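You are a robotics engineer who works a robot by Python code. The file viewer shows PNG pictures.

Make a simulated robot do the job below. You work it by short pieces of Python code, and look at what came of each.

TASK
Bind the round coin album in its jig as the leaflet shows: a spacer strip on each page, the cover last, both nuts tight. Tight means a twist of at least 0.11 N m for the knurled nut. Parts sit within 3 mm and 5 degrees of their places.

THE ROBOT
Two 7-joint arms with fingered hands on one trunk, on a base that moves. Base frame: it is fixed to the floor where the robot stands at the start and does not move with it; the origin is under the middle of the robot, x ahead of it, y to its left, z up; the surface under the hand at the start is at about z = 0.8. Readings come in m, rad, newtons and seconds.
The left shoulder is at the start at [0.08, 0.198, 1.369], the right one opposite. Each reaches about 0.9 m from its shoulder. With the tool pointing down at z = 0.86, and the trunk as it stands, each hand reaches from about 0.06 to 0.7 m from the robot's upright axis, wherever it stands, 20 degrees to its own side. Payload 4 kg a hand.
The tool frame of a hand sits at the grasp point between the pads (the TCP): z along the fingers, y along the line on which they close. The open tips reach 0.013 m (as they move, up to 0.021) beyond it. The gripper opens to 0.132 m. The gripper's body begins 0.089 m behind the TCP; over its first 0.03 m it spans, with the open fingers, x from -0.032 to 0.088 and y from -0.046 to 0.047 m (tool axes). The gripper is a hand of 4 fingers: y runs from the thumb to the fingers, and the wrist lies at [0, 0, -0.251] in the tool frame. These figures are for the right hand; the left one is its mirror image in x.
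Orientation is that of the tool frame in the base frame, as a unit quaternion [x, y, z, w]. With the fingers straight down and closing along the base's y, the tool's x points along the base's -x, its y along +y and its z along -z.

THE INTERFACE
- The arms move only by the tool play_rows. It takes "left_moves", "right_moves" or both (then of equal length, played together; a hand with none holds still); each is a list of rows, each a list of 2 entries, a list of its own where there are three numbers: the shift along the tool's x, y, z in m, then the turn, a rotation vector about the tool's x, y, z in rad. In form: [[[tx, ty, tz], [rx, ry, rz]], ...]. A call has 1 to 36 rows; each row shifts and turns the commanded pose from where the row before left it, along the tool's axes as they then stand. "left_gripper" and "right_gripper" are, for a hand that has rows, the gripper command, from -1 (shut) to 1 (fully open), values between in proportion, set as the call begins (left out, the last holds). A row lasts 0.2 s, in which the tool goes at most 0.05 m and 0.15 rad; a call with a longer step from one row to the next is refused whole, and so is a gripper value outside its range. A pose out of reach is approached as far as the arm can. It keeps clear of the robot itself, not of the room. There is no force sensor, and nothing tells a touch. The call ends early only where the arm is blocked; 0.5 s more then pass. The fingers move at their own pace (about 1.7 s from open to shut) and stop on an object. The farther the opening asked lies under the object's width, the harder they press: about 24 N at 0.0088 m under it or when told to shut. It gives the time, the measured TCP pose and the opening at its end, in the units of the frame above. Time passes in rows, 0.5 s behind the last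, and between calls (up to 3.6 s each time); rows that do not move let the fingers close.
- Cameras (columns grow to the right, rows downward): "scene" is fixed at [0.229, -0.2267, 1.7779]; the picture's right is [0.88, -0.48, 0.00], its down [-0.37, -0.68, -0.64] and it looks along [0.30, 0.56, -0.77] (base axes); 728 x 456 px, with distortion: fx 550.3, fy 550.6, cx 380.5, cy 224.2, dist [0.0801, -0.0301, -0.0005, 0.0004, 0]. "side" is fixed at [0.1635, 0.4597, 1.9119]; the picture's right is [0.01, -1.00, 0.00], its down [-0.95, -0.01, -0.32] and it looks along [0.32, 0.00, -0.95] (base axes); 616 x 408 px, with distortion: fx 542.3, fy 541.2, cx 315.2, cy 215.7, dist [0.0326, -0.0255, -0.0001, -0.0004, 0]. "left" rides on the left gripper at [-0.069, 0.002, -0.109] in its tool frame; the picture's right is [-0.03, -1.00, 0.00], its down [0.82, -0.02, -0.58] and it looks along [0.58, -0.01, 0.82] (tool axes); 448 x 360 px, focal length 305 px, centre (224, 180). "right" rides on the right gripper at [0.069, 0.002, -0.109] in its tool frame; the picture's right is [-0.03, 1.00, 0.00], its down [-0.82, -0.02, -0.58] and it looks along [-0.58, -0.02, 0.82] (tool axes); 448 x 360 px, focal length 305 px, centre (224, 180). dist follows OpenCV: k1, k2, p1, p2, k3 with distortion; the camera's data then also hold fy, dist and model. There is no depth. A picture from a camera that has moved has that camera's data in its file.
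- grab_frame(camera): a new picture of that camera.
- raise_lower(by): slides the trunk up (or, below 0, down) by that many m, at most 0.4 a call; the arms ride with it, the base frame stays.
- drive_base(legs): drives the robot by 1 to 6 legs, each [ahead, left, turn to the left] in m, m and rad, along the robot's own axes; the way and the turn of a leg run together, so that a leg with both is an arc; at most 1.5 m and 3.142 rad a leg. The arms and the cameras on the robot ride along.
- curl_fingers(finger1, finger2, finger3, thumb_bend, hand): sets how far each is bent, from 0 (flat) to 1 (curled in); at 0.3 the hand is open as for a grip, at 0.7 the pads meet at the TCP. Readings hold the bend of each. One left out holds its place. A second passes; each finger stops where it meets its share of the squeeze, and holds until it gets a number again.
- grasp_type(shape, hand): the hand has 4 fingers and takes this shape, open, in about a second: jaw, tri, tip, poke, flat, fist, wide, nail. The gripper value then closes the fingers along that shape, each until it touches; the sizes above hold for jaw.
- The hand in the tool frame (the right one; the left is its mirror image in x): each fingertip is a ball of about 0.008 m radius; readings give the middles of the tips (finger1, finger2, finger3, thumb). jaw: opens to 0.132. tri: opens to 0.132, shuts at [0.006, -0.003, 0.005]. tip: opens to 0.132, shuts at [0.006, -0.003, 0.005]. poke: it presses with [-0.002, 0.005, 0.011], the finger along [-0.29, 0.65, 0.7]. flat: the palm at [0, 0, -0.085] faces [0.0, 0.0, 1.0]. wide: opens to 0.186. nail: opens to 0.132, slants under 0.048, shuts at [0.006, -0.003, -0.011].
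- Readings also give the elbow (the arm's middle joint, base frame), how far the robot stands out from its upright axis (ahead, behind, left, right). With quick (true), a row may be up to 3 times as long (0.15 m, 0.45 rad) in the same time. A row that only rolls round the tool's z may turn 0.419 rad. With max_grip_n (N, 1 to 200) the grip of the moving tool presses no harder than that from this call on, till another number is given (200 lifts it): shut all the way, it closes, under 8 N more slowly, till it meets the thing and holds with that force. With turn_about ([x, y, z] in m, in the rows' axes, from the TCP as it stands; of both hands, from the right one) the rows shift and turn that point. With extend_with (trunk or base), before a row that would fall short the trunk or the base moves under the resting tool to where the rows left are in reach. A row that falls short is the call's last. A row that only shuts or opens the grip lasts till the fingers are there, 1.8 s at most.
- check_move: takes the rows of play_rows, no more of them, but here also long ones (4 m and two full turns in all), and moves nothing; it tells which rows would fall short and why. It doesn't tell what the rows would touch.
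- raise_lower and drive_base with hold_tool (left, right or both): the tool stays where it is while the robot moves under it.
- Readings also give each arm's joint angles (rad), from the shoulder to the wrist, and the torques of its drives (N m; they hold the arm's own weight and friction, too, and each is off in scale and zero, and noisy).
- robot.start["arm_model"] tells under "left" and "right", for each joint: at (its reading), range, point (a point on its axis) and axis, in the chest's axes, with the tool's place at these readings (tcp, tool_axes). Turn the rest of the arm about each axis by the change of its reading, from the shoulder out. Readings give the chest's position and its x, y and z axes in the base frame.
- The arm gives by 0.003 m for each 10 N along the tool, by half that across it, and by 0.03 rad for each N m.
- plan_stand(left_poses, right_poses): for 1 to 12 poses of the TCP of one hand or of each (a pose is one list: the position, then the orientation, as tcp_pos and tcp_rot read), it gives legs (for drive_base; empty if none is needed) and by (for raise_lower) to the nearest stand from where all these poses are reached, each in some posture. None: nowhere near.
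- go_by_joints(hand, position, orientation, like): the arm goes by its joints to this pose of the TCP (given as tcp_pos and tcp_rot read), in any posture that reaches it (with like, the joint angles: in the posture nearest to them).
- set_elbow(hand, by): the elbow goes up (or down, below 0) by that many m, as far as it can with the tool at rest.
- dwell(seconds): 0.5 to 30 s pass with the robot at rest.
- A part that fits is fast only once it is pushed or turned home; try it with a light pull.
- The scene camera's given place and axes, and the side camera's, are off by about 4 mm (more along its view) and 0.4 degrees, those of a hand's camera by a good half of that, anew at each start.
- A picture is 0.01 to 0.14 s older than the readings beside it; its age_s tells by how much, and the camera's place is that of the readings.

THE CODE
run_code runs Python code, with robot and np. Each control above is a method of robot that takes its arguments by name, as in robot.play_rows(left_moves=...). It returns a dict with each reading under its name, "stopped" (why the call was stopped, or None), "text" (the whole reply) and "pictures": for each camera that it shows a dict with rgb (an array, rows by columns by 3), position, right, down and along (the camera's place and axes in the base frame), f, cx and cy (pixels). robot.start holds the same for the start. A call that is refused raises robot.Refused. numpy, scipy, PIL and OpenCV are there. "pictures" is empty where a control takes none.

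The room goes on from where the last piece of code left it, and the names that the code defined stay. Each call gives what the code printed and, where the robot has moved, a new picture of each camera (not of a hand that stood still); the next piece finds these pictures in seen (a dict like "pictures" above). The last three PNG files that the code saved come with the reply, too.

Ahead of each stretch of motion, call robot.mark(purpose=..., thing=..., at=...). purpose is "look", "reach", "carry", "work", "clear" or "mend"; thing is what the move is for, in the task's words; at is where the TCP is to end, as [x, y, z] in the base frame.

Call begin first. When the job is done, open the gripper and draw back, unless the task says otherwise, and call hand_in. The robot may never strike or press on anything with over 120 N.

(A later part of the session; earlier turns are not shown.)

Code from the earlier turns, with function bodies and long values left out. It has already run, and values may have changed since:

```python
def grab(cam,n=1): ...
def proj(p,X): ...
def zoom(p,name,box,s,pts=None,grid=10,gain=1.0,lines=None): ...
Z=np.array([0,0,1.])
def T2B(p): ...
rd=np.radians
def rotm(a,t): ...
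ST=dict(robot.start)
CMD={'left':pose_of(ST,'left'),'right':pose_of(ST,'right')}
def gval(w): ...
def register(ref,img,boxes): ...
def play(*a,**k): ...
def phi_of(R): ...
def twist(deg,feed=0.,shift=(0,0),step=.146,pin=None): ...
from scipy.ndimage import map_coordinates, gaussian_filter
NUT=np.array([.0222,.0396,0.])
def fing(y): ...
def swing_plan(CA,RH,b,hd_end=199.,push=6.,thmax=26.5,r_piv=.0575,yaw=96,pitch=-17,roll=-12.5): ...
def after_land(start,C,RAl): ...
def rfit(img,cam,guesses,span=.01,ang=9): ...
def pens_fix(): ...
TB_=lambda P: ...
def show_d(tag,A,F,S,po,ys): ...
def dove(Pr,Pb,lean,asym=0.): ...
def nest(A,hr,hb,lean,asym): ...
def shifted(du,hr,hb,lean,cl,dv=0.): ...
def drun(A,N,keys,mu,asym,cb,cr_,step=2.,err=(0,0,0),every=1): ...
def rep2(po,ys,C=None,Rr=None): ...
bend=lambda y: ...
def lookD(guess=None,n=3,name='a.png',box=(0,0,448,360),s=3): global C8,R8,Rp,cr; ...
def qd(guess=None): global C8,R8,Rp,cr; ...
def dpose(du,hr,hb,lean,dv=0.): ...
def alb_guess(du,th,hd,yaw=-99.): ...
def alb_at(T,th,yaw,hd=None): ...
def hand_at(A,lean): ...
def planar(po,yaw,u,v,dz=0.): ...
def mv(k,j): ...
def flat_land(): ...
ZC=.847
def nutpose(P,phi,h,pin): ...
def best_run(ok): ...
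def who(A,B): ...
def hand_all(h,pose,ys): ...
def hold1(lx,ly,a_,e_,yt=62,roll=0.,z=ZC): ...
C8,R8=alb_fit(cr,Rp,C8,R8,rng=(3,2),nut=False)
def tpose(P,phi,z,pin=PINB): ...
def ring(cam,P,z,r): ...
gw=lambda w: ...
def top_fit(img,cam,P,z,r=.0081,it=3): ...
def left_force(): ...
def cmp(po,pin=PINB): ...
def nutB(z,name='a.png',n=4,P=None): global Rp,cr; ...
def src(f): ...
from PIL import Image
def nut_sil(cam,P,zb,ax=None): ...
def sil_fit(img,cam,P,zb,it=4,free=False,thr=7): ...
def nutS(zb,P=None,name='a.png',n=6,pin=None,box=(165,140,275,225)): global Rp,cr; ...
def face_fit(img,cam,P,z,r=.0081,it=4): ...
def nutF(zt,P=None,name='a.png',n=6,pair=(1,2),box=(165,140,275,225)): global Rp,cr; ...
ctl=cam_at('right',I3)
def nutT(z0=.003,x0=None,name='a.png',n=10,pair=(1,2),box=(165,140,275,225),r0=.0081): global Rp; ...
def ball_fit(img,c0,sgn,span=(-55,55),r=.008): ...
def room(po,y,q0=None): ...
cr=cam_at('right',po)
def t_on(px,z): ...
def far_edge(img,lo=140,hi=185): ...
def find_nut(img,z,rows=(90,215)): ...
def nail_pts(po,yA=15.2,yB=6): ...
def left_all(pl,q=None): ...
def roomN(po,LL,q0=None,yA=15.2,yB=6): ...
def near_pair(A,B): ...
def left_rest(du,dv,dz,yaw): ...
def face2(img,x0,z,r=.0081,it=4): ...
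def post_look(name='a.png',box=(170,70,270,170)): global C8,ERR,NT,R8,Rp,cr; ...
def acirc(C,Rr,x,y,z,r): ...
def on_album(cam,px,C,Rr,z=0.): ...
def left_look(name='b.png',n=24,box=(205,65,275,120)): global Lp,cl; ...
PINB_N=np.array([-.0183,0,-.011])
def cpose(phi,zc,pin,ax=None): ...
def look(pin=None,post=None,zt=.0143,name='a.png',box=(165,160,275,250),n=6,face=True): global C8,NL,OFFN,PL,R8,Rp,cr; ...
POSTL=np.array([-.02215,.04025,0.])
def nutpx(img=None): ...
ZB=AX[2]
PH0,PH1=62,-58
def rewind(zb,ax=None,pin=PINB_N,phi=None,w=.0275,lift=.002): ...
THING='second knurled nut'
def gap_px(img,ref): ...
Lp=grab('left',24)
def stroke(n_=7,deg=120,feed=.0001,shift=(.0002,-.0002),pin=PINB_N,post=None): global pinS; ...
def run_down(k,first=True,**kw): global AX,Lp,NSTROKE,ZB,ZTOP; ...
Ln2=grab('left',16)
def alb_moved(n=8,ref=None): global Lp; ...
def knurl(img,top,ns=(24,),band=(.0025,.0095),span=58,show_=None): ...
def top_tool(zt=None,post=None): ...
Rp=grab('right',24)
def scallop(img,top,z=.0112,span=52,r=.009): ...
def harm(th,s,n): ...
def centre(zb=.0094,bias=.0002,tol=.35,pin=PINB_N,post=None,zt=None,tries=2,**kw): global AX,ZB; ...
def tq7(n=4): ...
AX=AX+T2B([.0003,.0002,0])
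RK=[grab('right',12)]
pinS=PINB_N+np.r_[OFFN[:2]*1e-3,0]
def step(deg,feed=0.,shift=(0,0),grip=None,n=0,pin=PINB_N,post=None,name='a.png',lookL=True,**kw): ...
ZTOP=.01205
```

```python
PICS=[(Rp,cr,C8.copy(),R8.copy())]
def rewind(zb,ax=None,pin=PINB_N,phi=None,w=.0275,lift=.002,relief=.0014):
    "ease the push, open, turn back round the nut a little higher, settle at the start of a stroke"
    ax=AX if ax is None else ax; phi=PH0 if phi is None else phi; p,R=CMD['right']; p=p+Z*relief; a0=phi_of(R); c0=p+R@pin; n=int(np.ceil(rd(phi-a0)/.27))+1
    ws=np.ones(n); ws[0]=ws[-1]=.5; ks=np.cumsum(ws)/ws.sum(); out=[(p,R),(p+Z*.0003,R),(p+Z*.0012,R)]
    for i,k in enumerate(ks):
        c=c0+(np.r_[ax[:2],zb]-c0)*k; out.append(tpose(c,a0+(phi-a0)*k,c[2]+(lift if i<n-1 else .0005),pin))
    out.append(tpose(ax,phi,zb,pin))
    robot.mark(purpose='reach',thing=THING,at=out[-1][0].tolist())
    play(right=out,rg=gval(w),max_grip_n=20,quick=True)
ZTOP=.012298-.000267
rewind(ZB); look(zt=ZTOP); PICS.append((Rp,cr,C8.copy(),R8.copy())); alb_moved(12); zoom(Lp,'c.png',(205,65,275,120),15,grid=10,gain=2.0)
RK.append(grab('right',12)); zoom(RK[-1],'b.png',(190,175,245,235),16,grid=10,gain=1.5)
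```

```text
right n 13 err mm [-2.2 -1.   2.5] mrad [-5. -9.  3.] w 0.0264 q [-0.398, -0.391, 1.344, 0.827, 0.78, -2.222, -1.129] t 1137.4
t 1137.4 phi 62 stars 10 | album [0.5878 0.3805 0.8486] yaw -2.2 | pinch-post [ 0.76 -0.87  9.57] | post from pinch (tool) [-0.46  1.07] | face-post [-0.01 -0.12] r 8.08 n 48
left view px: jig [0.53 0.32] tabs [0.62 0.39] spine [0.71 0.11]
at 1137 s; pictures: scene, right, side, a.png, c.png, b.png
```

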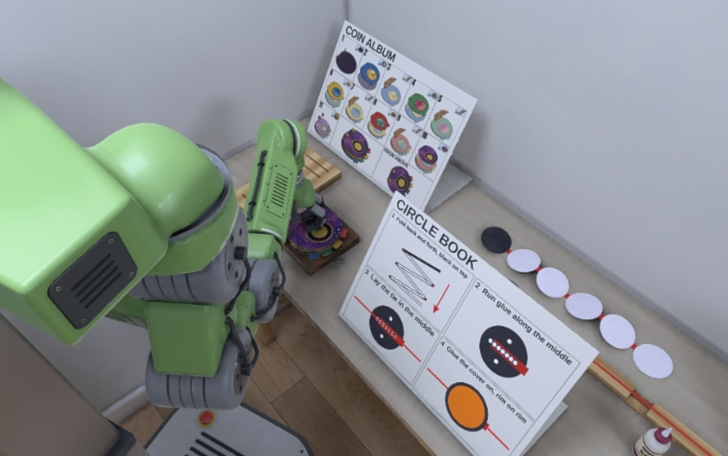

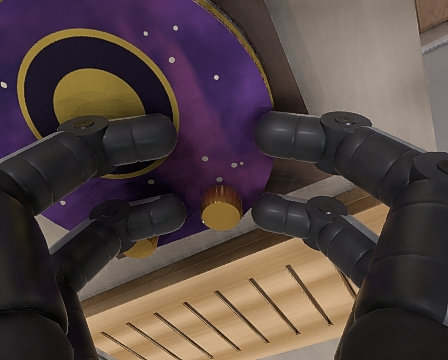

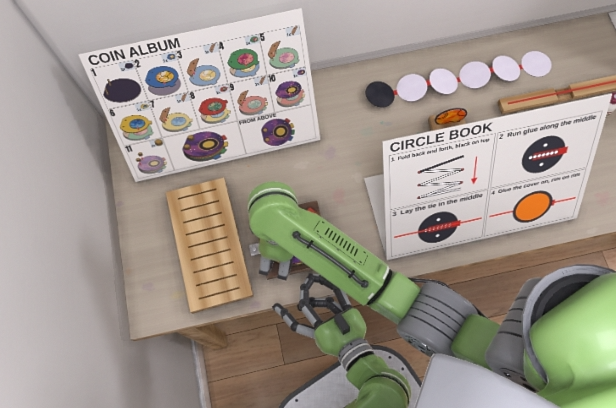

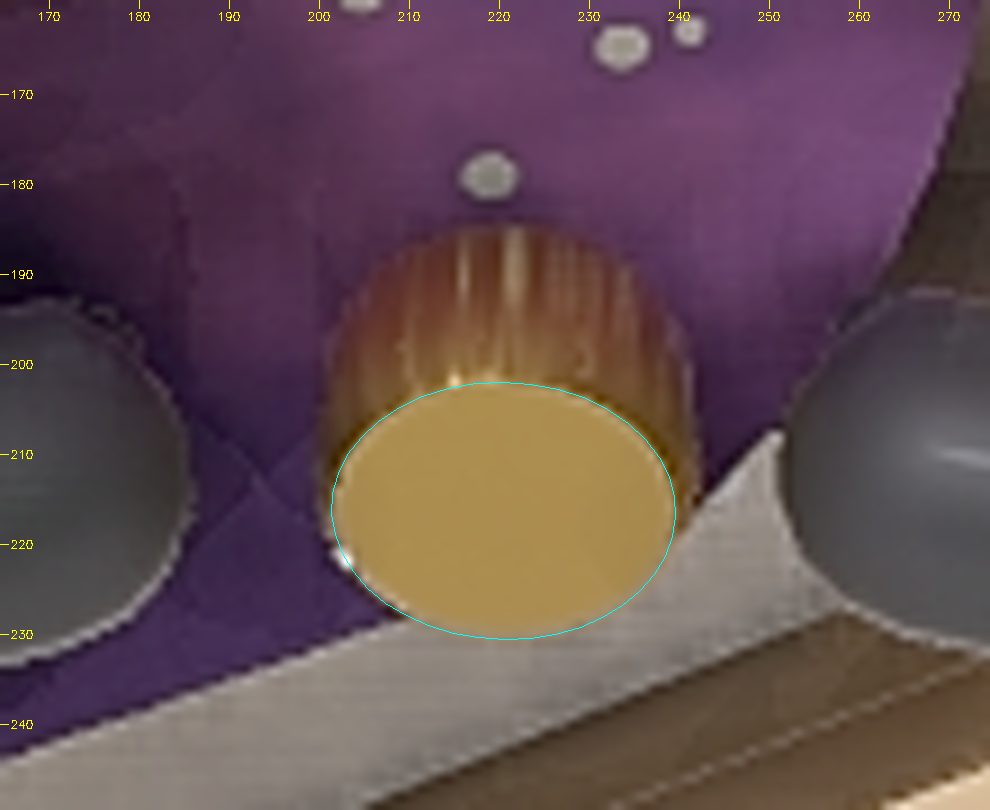

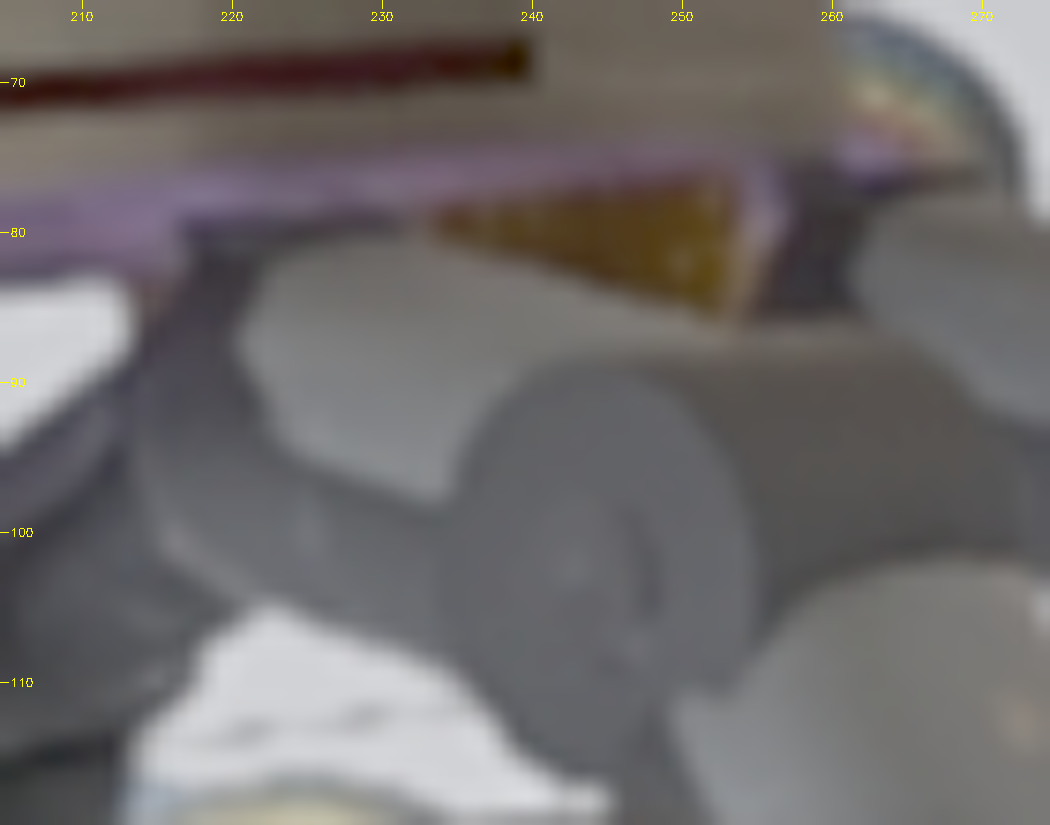

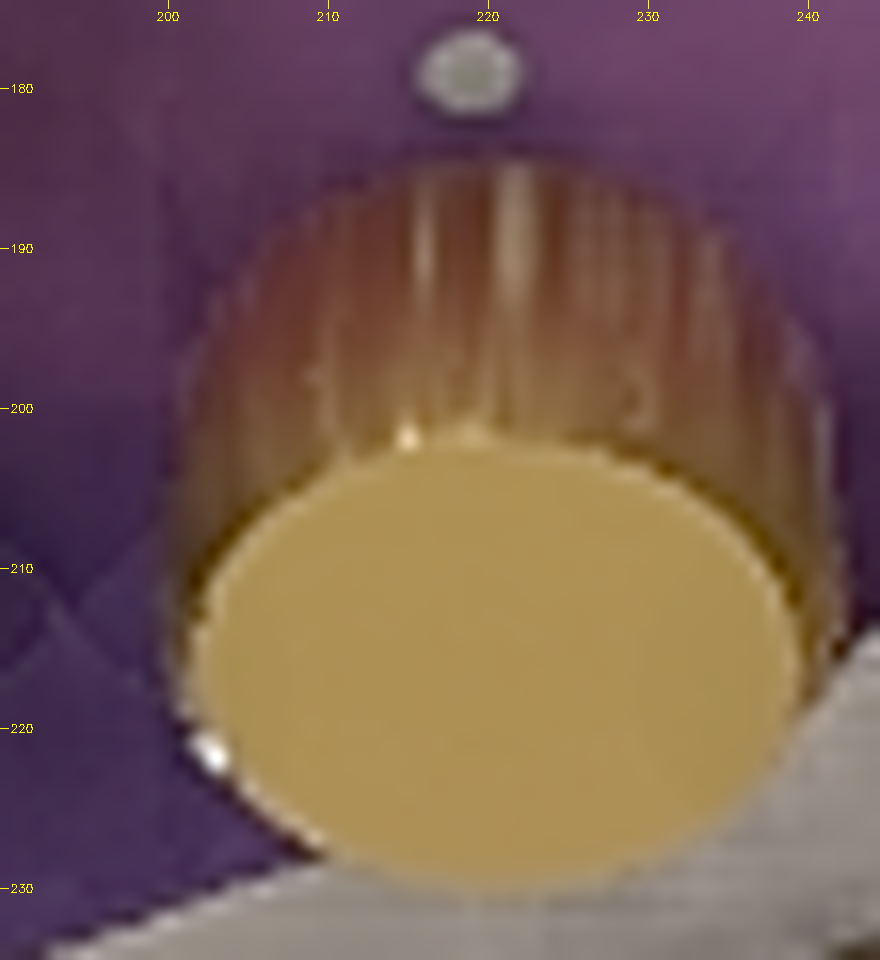

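```python
centre(zb=.0091,bias=.0001); pinS=PINB_N+np.r_[OFFN[:2]*1e-3,0]
if abs(OFFN[0])<.6:
    step(30,.002,grip=14,n=3); PICS.append((Rp,cr,C8.copy(),R8.copy()))
```

```text
right n 1 err mm [-2.6 -0.4  2.8] mrad [-6. -7. -1.] w 0.0264 q [-0.401, -0.386, 1.342, 0.824, 0.778, -2.218, -1.122] t 1137.9
t 1137.9 phi 62 stars 9 | album [0.5873 0.3802 0.8491] yaw -2.2 | pinch-post [0.2  0.93 8.84] | post from pinch (tool) [ 0.91 -0.23] | face-post [-0.06 -0.13] r 8.05 n 48
right n 1 err mm [-2.6  0.7  1.8] mrad [-6. -7. -1.] w 0.0264 q [-0.401, -0.393, 1.346, 0.827, 0.778, -2.22, -1.122] t 1138.3
t 1138.3 phi 62 stars 9 | album [0.5878 0.3815 0.8479] yaw -2.3 | pinch-post [-0.42 -0.11  9.24] | post from pinch (tool) [-0.3  -0.33] | face-post [-0.08 -0.13] r 8.02 n 47
right n 5 err mm [-3.2 -0.4  1.8] mrad [-5. -7. -6.] w 0.0044 q [-0.426, -0.415, 1.421, 0.74, 0.745, -2.164, -0.604] t 1144.6
tips [[4.4, -12.1], [13.9, -12.0], [-13.5, -11.7], [-7.0, -11.5]]
q7 torque [0.07 0.04 0.12 0.09] mean 0.080 others [-0.08  9.93 12.59  8.78 -0.12 -0.23]
t 1146.1 phi 32 stars 8 | album [0.5869 0.3802 0.8472] yaw -2.8 | pinch-post [-0.42 -0.07  8.04] | post from pinch (tool) [-0.41 -0.17] | face-post [-0.22 -0.01] r 7.98 n 40
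left view px: jig [0.43 0.3 ] tabs [1.03 0.56] spine [0.9  0.43]
at 1146 s; pictures: scene, right, side, a.png
```

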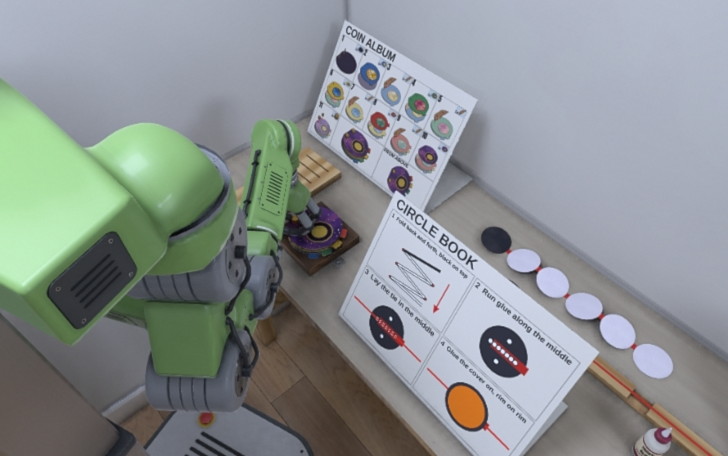

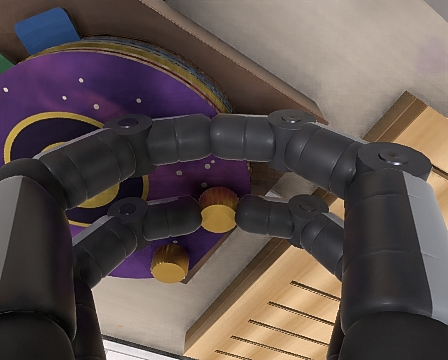

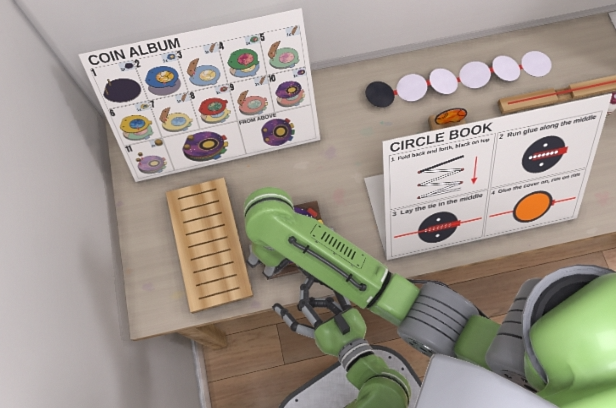

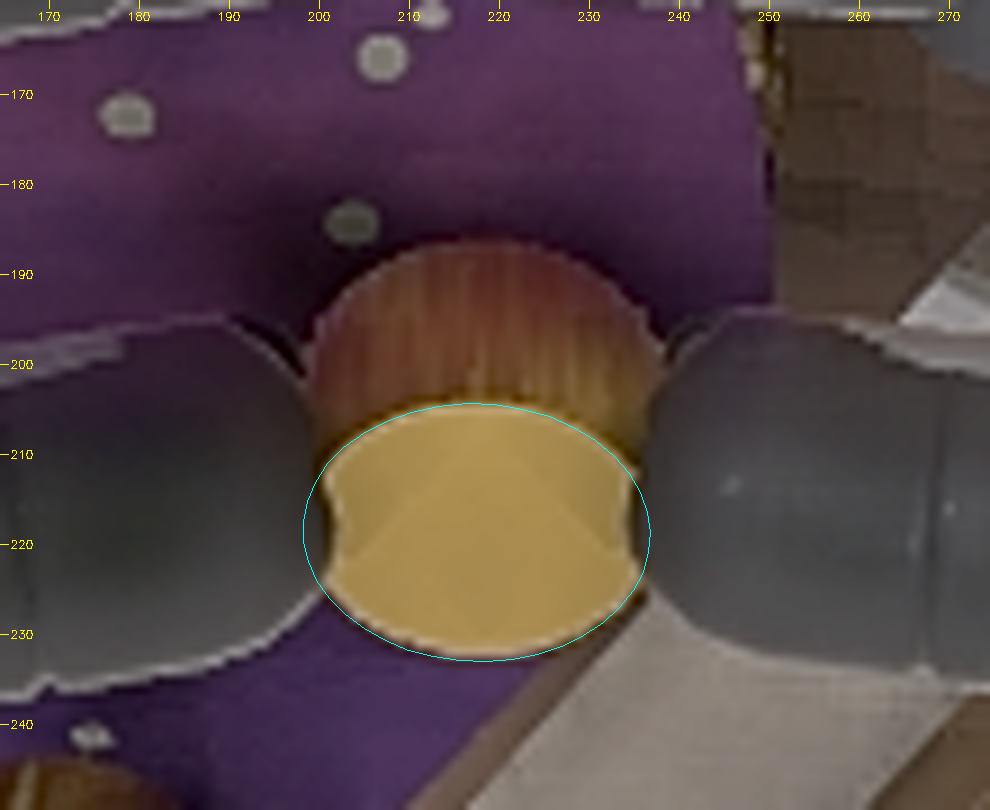

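```python
step(45,.0001,n=2); PICS.append((Rp,cr,C8.copy(),R8.copy()))
def nut_height(pics,post,z0=.012):
    "axis and top height from several views"
    A=[];b=[]
    for im,cam,C,Rr in pics:
        top=C+Rr@np.r_[post[:2],z0]; x,r_,ne=face_fit(im,cam,top,top[2]); l=Rr.T@(x-C); 
        px=proj(cam,x[None])[0]; s=(on_album(cam,px,C,Rr,z0-.001)-on_album(cam,px,C,Rr,z0))[:2]/.001
        print('   ',np.round(l[:2]*1e3,2),np.round(s,2),'r %.2f n %d'%(r_*1e3,ne))
        if ne>=30: A+=[[1,0,s[0]],[0,1,s[1]]]; b+=[l[0],l[1]]
    x=np.linalg.lstsq(np.array(A),np.array(b),rcond=None)[0]; print('axis',np.round(x[:2]*1e3,2),'top %.2f'%((z0+x[2])*1e3)); return x
nut_height(PICS,POSTL); nut_height(PICS,NUT)
```

```text
right n 6 err mm [-3.9  0.5  2.4] mrad [-4. -7.  1.] w 0.0046 q [-0.454, -0.401, 1.506, 0.588, 0.7, -2.086, 0.157] t 1147.8
tips [[4.4, -12.1], [13.9, -12.0], [-13.5, -11.7], [-7.0, -11.5]]
q7 torque [0.16 0.1  0.1 ] mean 0.120 others [ 0.64  9.86 12.76  9.1  -0.2  -0.27]
t 1148.8 phi -13 stars 7 | album [0.5861 0.3812 0.8478] yaw -3.0 | pinch-post [-0.49  0.19  7.86] | post from pinch (tool) [-0.53 -0.09] | face-post [-0.39  0.24] r 7.99 n 39
left view px: jig [0.27 0.19] tabs [0.57 0.44] spine [0.62 0.31]
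    [-22.36  40.77] [ 0.49 -0.8 ] r 7.94 n 44
    [-22.15  40.16] [0.43 0.79] r 8.08 n 48
    [-22.35  40.26] [0.79 0.48] r 7.98 n 40
    [-22.51  40.49] [ 0.91 -0.21] r 8.00 n 39
axis [-22.08  40.44] top 11.61
    [21.38 40.1 ] [ 0.96 -0.81] r 7.95 n 38
    [21.57 39.74] [0.88 0.79] r 7.89 n 35
    [21.12 39.48] [1.25 0.47] r 8.01 n 46
    [20.91 39.72] [ 1.38 -0.21] r 7.84 n 46
axis [21.65 39.78] top 11.64
at 1149 s; pictures: scene, right, side, a.png
```

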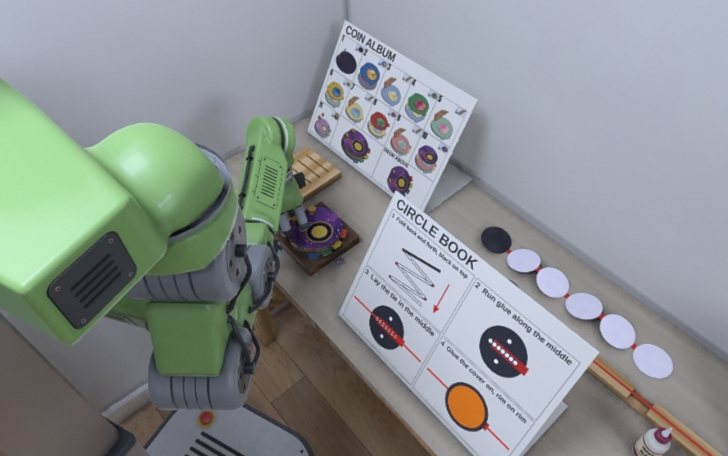

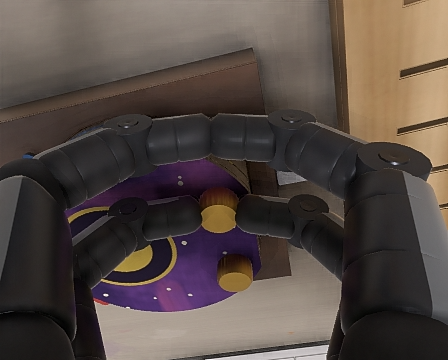

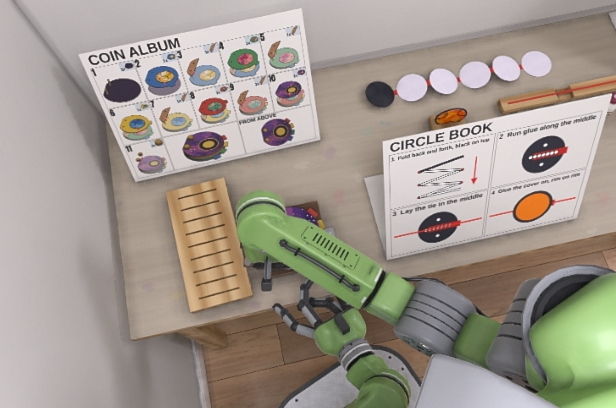

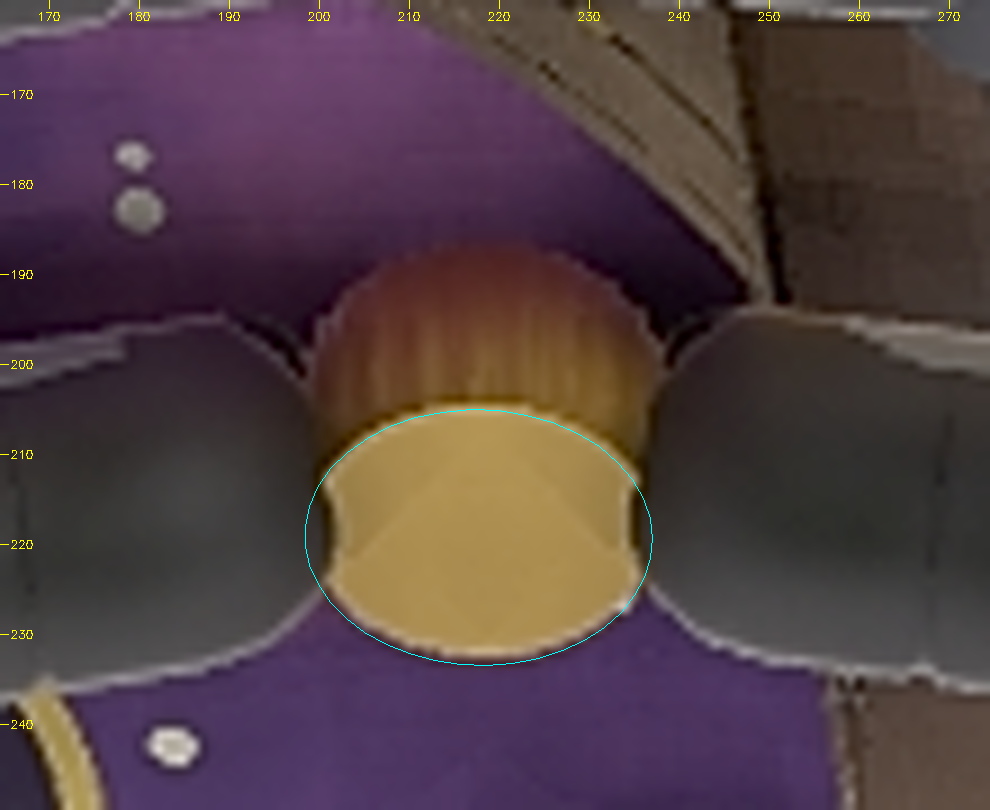

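```python
step(44,.0001,n=4,shift=(.0004,-.0002)); PICS.append((Rp,cr,C8.copy(),R8.copy()))
```

```text
right n 6 err mm [-1.7  0.3  1.1] mrad [-9. -6.  5.] w 0.0046 q [-0.457, -0.326, 1.548, 0.419, 0.66, -2.014, 0.888] t 1150.3
tips [[4.4, -12.1], [13.9, -12.0], [-13.5, -11.7], [-7.0, -11.5]]
q7 torque [0.14 0.06 0.11 0.15 0.1 ] mean 0.112 others [ 1.33 11.39 12.89  9.14 -0.54 -0.32]
t 1152.3 phi -57 stars 8 | album [0.5883 0.381  0.8465] yaw -3.5 | pinch-post [-0.03  0.07  7.5 ] | post from pinch (tool) [-0.1  -0.01] | face-post [-0.24  0.56] r 7.97 n 40
left view px: jig [-0.18  0.13] tabs [0.45 0.27] spine [0.27 0.2 ]
at 1152 s; pictures: scene, right, side, a.png
```

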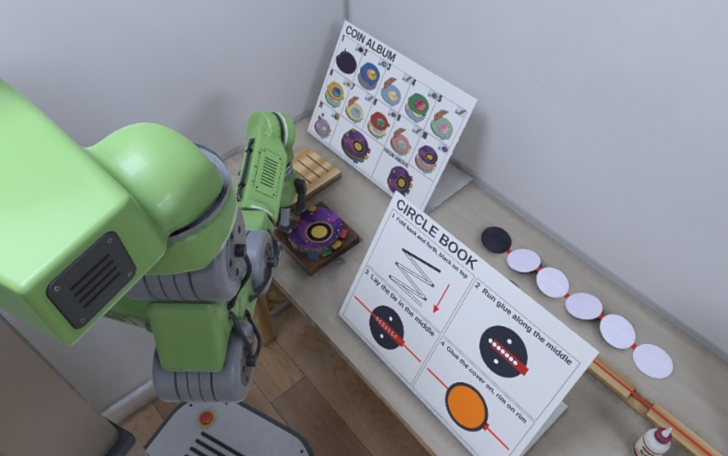

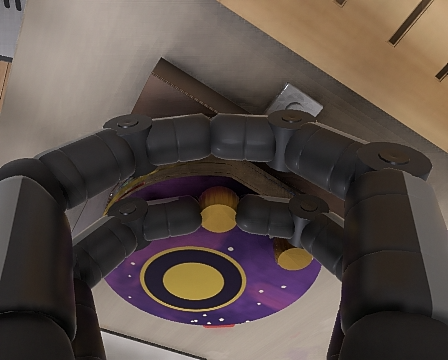

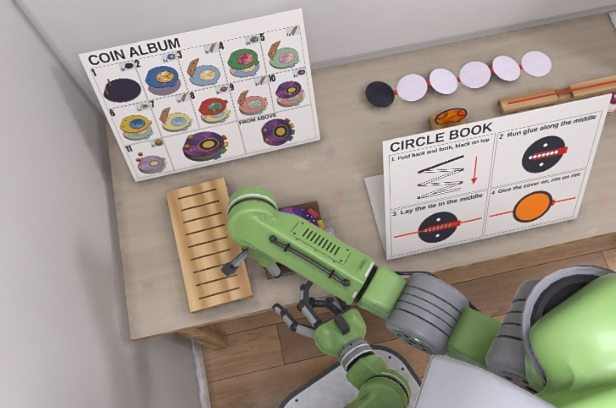

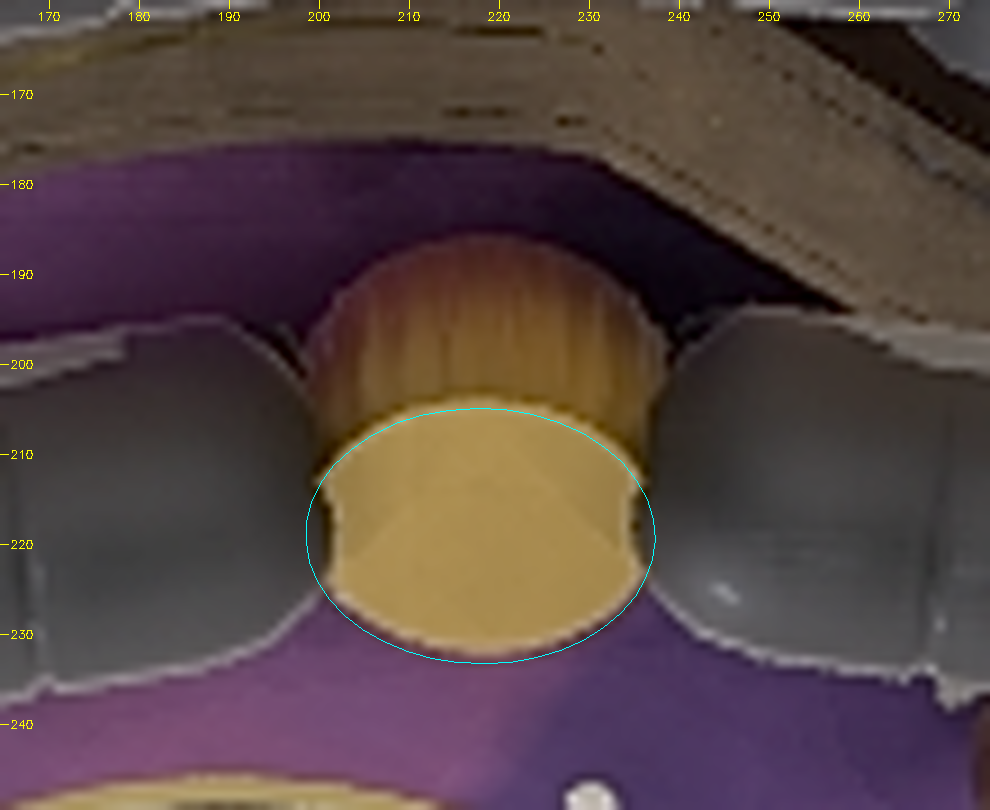

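```python
def strip(img,top,span=55):
    th=rd(np.linspace(-span,span,221)); zs=np.linspace(.0025,.0095,15); A=np.log(img['avg'][...,:2].sum(2)+20)
    S=np.array([map_coordinates(A,proj(ctl,np.c_[top[0]+.0088*np.cos(th),top[1]+.0088*np.sin(th),top[2]+z+0*th]).T[::-1],order=3) for z in zs]); s=S.mean(0); return s-gaussian_filter(s,12)
def slip(a,b):
    "shift in degrees of strip b against strip a"
    sh=np.arange(-16,17); c=np.array([np.corrcoef(a[20:-20],np.roll(b,-k)[20:-20])[0,1] for k in sh]); return sh[c.argmax()]*.5,round(c.max(),2),round(c[16],2)
def strips_png(ss,name='b.png'):
    Image.fromarray(np.clip(np.vstack([np.tile(s,(12,1)) for s in ss])*1200+128,0,255).astype('uint8')).resize((884,70*len(ss)),Image.NEAREST).save(name)
Ra_=grab('right',24); ta=top_tool(.0116); La_=grab('left',30)
o=register(Ln2,La_,[(45,5,75,45),(230,10,300,36),(150,70,212,88),(150,36,225,58)]); print(np.round(o,2))
play(right=twist(4.5,0,pin=pinS)); print(ST['right_joint torques']); look(zt=ZTOP); Rb_=grab('right',24); tb=top_tool(.0116)
sa,sb=strip(Ra_,ta),strip(Rb_,tb); print(slip(sa,sb)); strips_png([sa,sb])
```

```text
[[-0.18  0.13  0.15]
 [ 0.18  0.12  0.14]
 [-0.12 -0.05  0.16]
 [ 2.68  0.16  0.14]]
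right n 1 err mm [-1.1  0.6  3. ] mrad [-6. -8.  2.] w 0.0046 q [-0.457, -0.323, 1.555, 0.407, 0.653, -2.005, 0.963] t 1152.9
[1.61, 12.16, 14.08, 10.19, -0.61, -0.23, 0.15]
t 1152.9 phi -61 stars 7 | album [0.5886 0.3813 0.8482] yaw -3.8 | pinch-post [ 0.04 -0.06  7.56] | post from pinch (tool) [0.03 0.01] | face-post [-0.21  0.53] r 7.93 n 41
(np.float64(-1.0), np.float64(0.88), np.float64(0.81))
at 1153 s; pictures: scene, right, side, a.png, b.png
```

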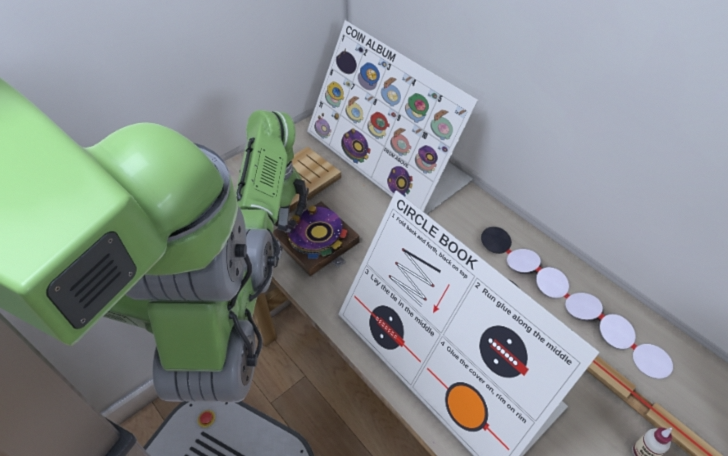

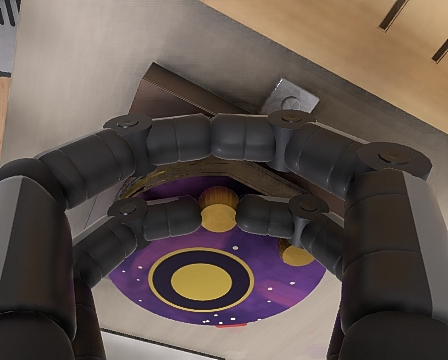

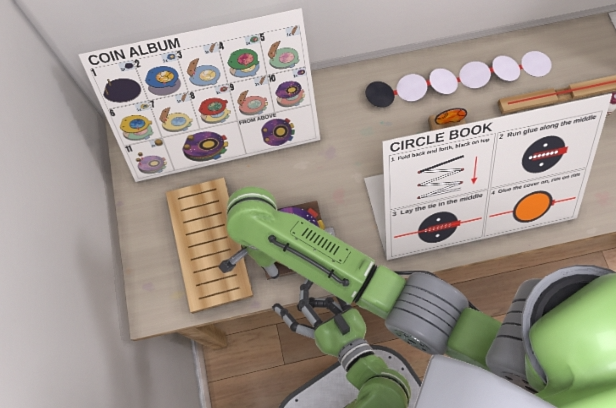

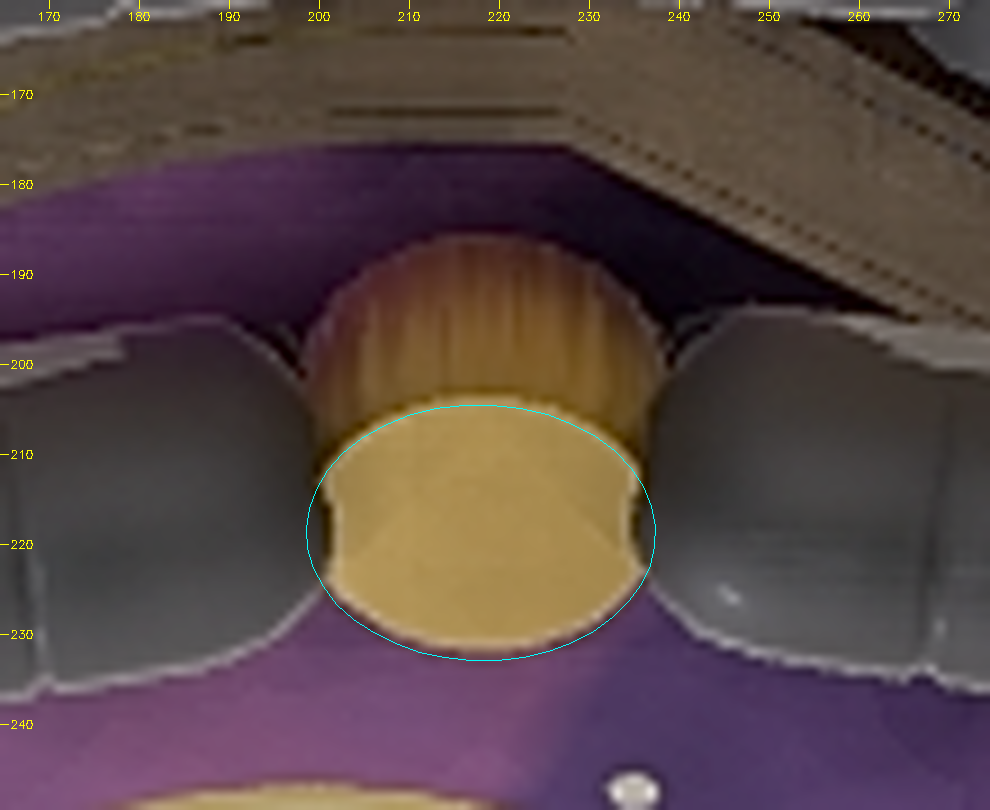

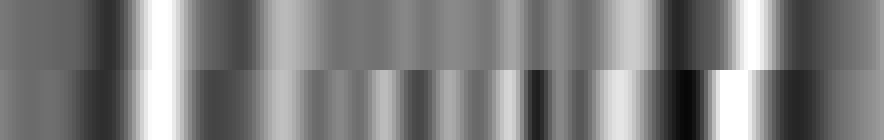

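```python
CSEAT,RSEAT=T2B([.5878,.381,ZC]),rotm(Z,rd(-3.4))@np.array([T2B([1,0,0]),T2B([0,1,0]),Z]).T
ZTOP=.0119
rewind(ZB); look(zt=ZTOP); RK.append(grab('right',12)); zoom(RK[-1],'b.png',(190,175,245,235),16,grid=10,gain=1.5)
centre(zb=.0091,bias=.0001,tol=.45,tries=1); pinS=PINB_N+np.r_[OFFN[:2]*1e-3,0]
if abs(OFFN[0])<.6:
    step(40,.002,grip=18,n=4)
```

```text
right n 13 err mm [-2.5  0.7  1.7] mrad [-2. -5. -2.] w 0.0275 q [-0.398, -0.405, 1.395, 0.768, 0.764, -2.189, -1.141] t 1155.7
t 1155.7 phi 62 stars 8 | album [0.5874 0.3812 0.8475] yaw -3.6 | pinch-post [-0.77 -0.29  9.66] | post from pinch (tool) [-0.58 -0.57] | face-post [-0.02 -0.28] r 8.05 n 47
right n 1 err mm [-1.9  0.9  1.2] mrad [-3. -3. -2.] w 0.0275 q [-0.398, -0.401, 1.391, 0.766, 0.763, -2.187, -1.141] t 1156.2
t 1156.2 phi 62 stars 9 | album [0.5882 0.3818 0.8471] yaw -3.4 | pinch-post [-0.13 -0.26  8.88] | post from pinch (tool) [-0.3  -0.01] | face-post [-0.01 -0.32] r 8.01 n 48
right n 6 err mm [-1.9 -0.3  1.5] mrad [-4. -6.  0.] w 0.0038 q [-0.429, -0.426, 1.484, 0.654, 0.717, -2.114, -0.459] t 1159.3
tips [[2.4, -11.6], [13.7, -11.0], [-13.9, -11.4], [-6.7, -12.2]]
q7 torque [0.2  0.11 0.28 0.16 0.15] mean 0.180 others [ 0.7  10.2  13.19  9.04 -0.3  -0.19]
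t 1161.3 phi 22 stars 10 | album [0.5876 0.3808 0.8471] yaw -4.0 | pinch-post [-0.2 -0.5  7.4] | post from pinch (tool) [-0.41  0.38] | face-post [-0.23 -0.07] r 8.06 n 39
left view px: jig [0.36 0.22] tabs [0.8  0.26] spine [0.8  0.11]
at 1161 s; pictures: scene, right, side, b.png, a.png
```

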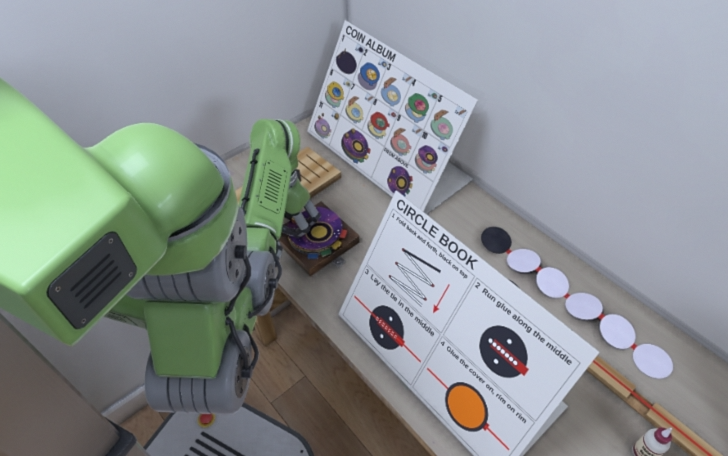

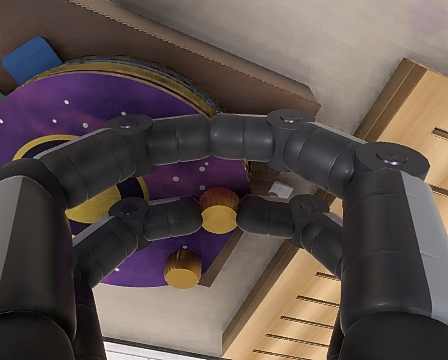

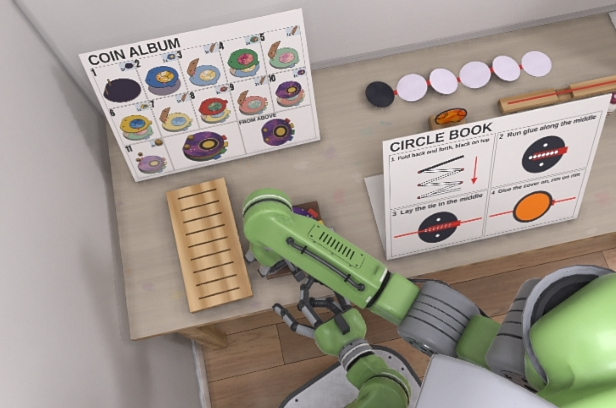

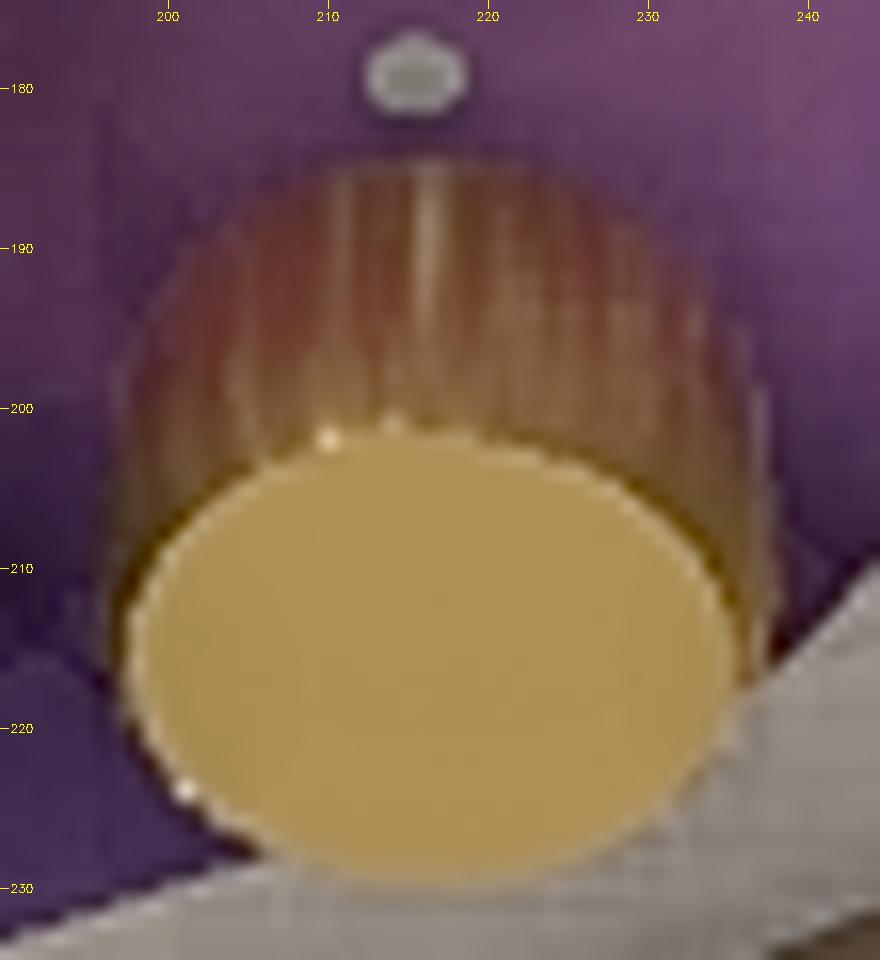

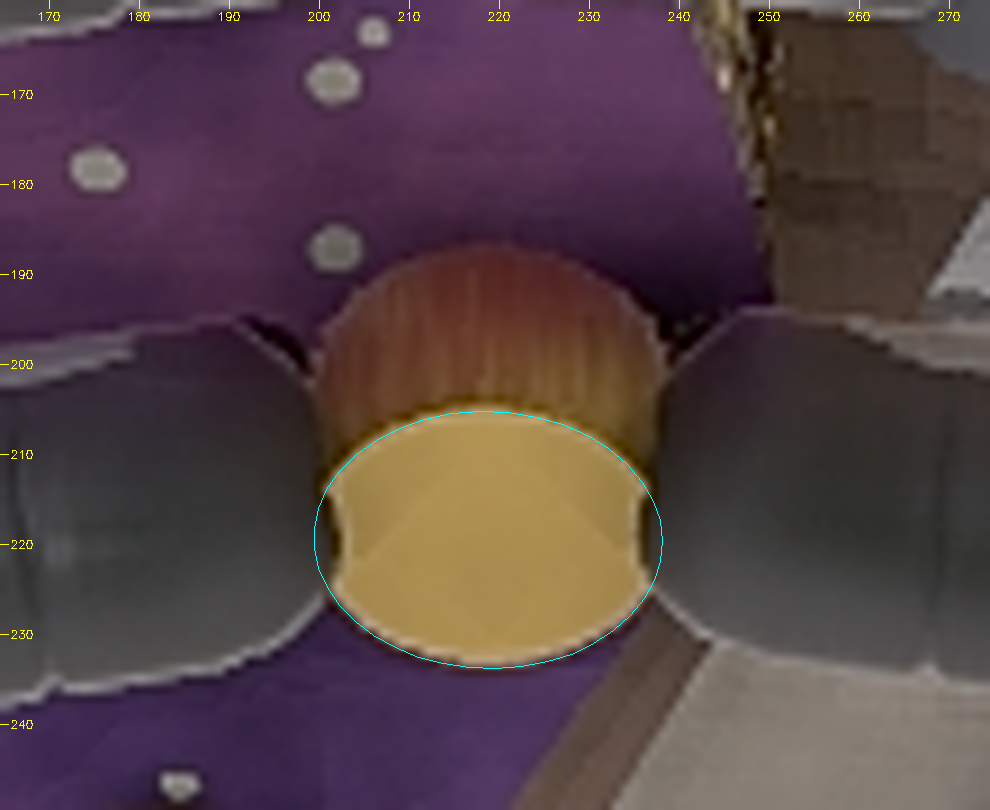

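```python
import linecache
ks=sorted([int(k[4:]) for k in linecache.cache if k.startswith('code') and k[4:].isdigit()])
print(ks[-5:])
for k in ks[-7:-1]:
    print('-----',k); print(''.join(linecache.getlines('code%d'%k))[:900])
look(zt=ZTOP,name='a.png'); alb_moved(4)
from PIL import Image
Image.fromarray(Rp['rgb']).resize((896,720)).save('b.png'); Image.fromarray(Lp['rgb']).resize((896,720)).save('c.png')
```

```text
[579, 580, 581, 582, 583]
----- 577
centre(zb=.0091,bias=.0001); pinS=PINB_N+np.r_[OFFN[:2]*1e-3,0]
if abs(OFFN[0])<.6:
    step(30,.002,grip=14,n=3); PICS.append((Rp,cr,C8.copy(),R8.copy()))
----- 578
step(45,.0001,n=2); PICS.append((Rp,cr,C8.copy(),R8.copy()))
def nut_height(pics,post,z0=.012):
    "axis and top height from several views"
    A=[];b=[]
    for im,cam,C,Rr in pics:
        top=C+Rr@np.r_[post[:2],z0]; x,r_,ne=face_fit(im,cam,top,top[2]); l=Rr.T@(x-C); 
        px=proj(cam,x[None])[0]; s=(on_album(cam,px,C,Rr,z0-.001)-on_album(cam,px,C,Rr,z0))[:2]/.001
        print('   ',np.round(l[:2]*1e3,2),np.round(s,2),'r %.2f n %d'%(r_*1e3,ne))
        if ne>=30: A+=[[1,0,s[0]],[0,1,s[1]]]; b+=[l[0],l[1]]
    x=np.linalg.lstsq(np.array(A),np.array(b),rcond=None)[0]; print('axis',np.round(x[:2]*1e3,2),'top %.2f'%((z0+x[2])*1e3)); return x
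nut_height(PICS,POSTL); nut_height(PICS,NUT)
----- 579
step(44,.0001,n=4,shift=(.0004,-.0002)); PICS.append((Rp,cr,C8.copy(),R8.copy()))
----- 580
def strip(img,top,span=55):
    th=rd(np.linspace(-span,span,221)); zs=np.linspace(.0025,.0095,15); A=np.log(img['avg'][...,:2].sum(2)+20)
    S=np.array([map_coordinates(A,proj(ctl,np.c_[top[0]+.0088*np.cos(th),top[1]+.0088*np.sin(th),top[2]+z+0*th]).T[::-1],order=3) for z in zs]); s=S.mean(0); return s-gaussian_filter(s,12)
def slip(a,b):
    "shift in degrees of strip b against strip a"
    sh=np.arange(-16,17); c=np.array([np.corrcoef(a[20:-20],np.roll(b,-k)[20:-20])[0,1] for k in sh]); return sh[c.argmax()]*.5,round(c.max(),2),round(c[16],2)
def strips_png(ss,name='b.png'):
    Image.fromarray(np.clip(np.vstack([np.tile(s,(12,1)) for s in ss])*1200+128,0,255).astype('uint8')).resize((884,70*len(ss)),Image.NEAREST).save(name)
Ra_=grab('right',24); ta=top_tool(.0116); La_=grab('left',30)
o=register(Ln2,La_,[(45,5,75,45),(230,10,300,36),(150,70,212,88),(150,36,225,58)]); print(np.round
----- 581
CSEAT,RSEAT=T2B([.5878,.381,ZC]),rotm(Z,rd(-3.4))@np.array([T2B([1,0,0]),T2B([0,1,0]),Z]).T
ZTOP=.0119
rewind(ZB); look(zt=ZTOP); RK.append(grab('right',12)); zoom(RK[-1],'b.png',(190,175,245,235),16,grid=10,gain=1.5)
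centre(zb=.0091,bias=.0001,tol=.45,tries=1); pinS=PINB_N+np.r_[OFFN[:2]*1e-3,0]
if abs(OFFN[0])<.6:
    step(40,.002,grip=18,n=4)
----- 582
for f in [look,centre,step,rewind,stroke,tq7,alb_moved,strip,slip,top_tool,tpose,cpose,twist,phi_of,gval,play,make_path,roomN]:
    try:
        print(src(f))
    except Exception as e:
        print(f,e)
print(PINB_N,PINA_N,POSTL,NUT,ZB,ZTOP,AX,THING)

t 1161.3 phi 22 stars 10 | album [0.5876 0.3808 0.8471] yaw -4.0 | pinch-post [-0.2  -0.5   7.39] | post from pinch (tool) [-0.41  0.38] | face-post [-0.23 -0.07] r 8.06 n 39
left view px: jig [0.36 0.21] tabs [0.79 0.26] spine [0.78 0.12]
at 1161 s; pictures: a.png, b.png, c.png
```

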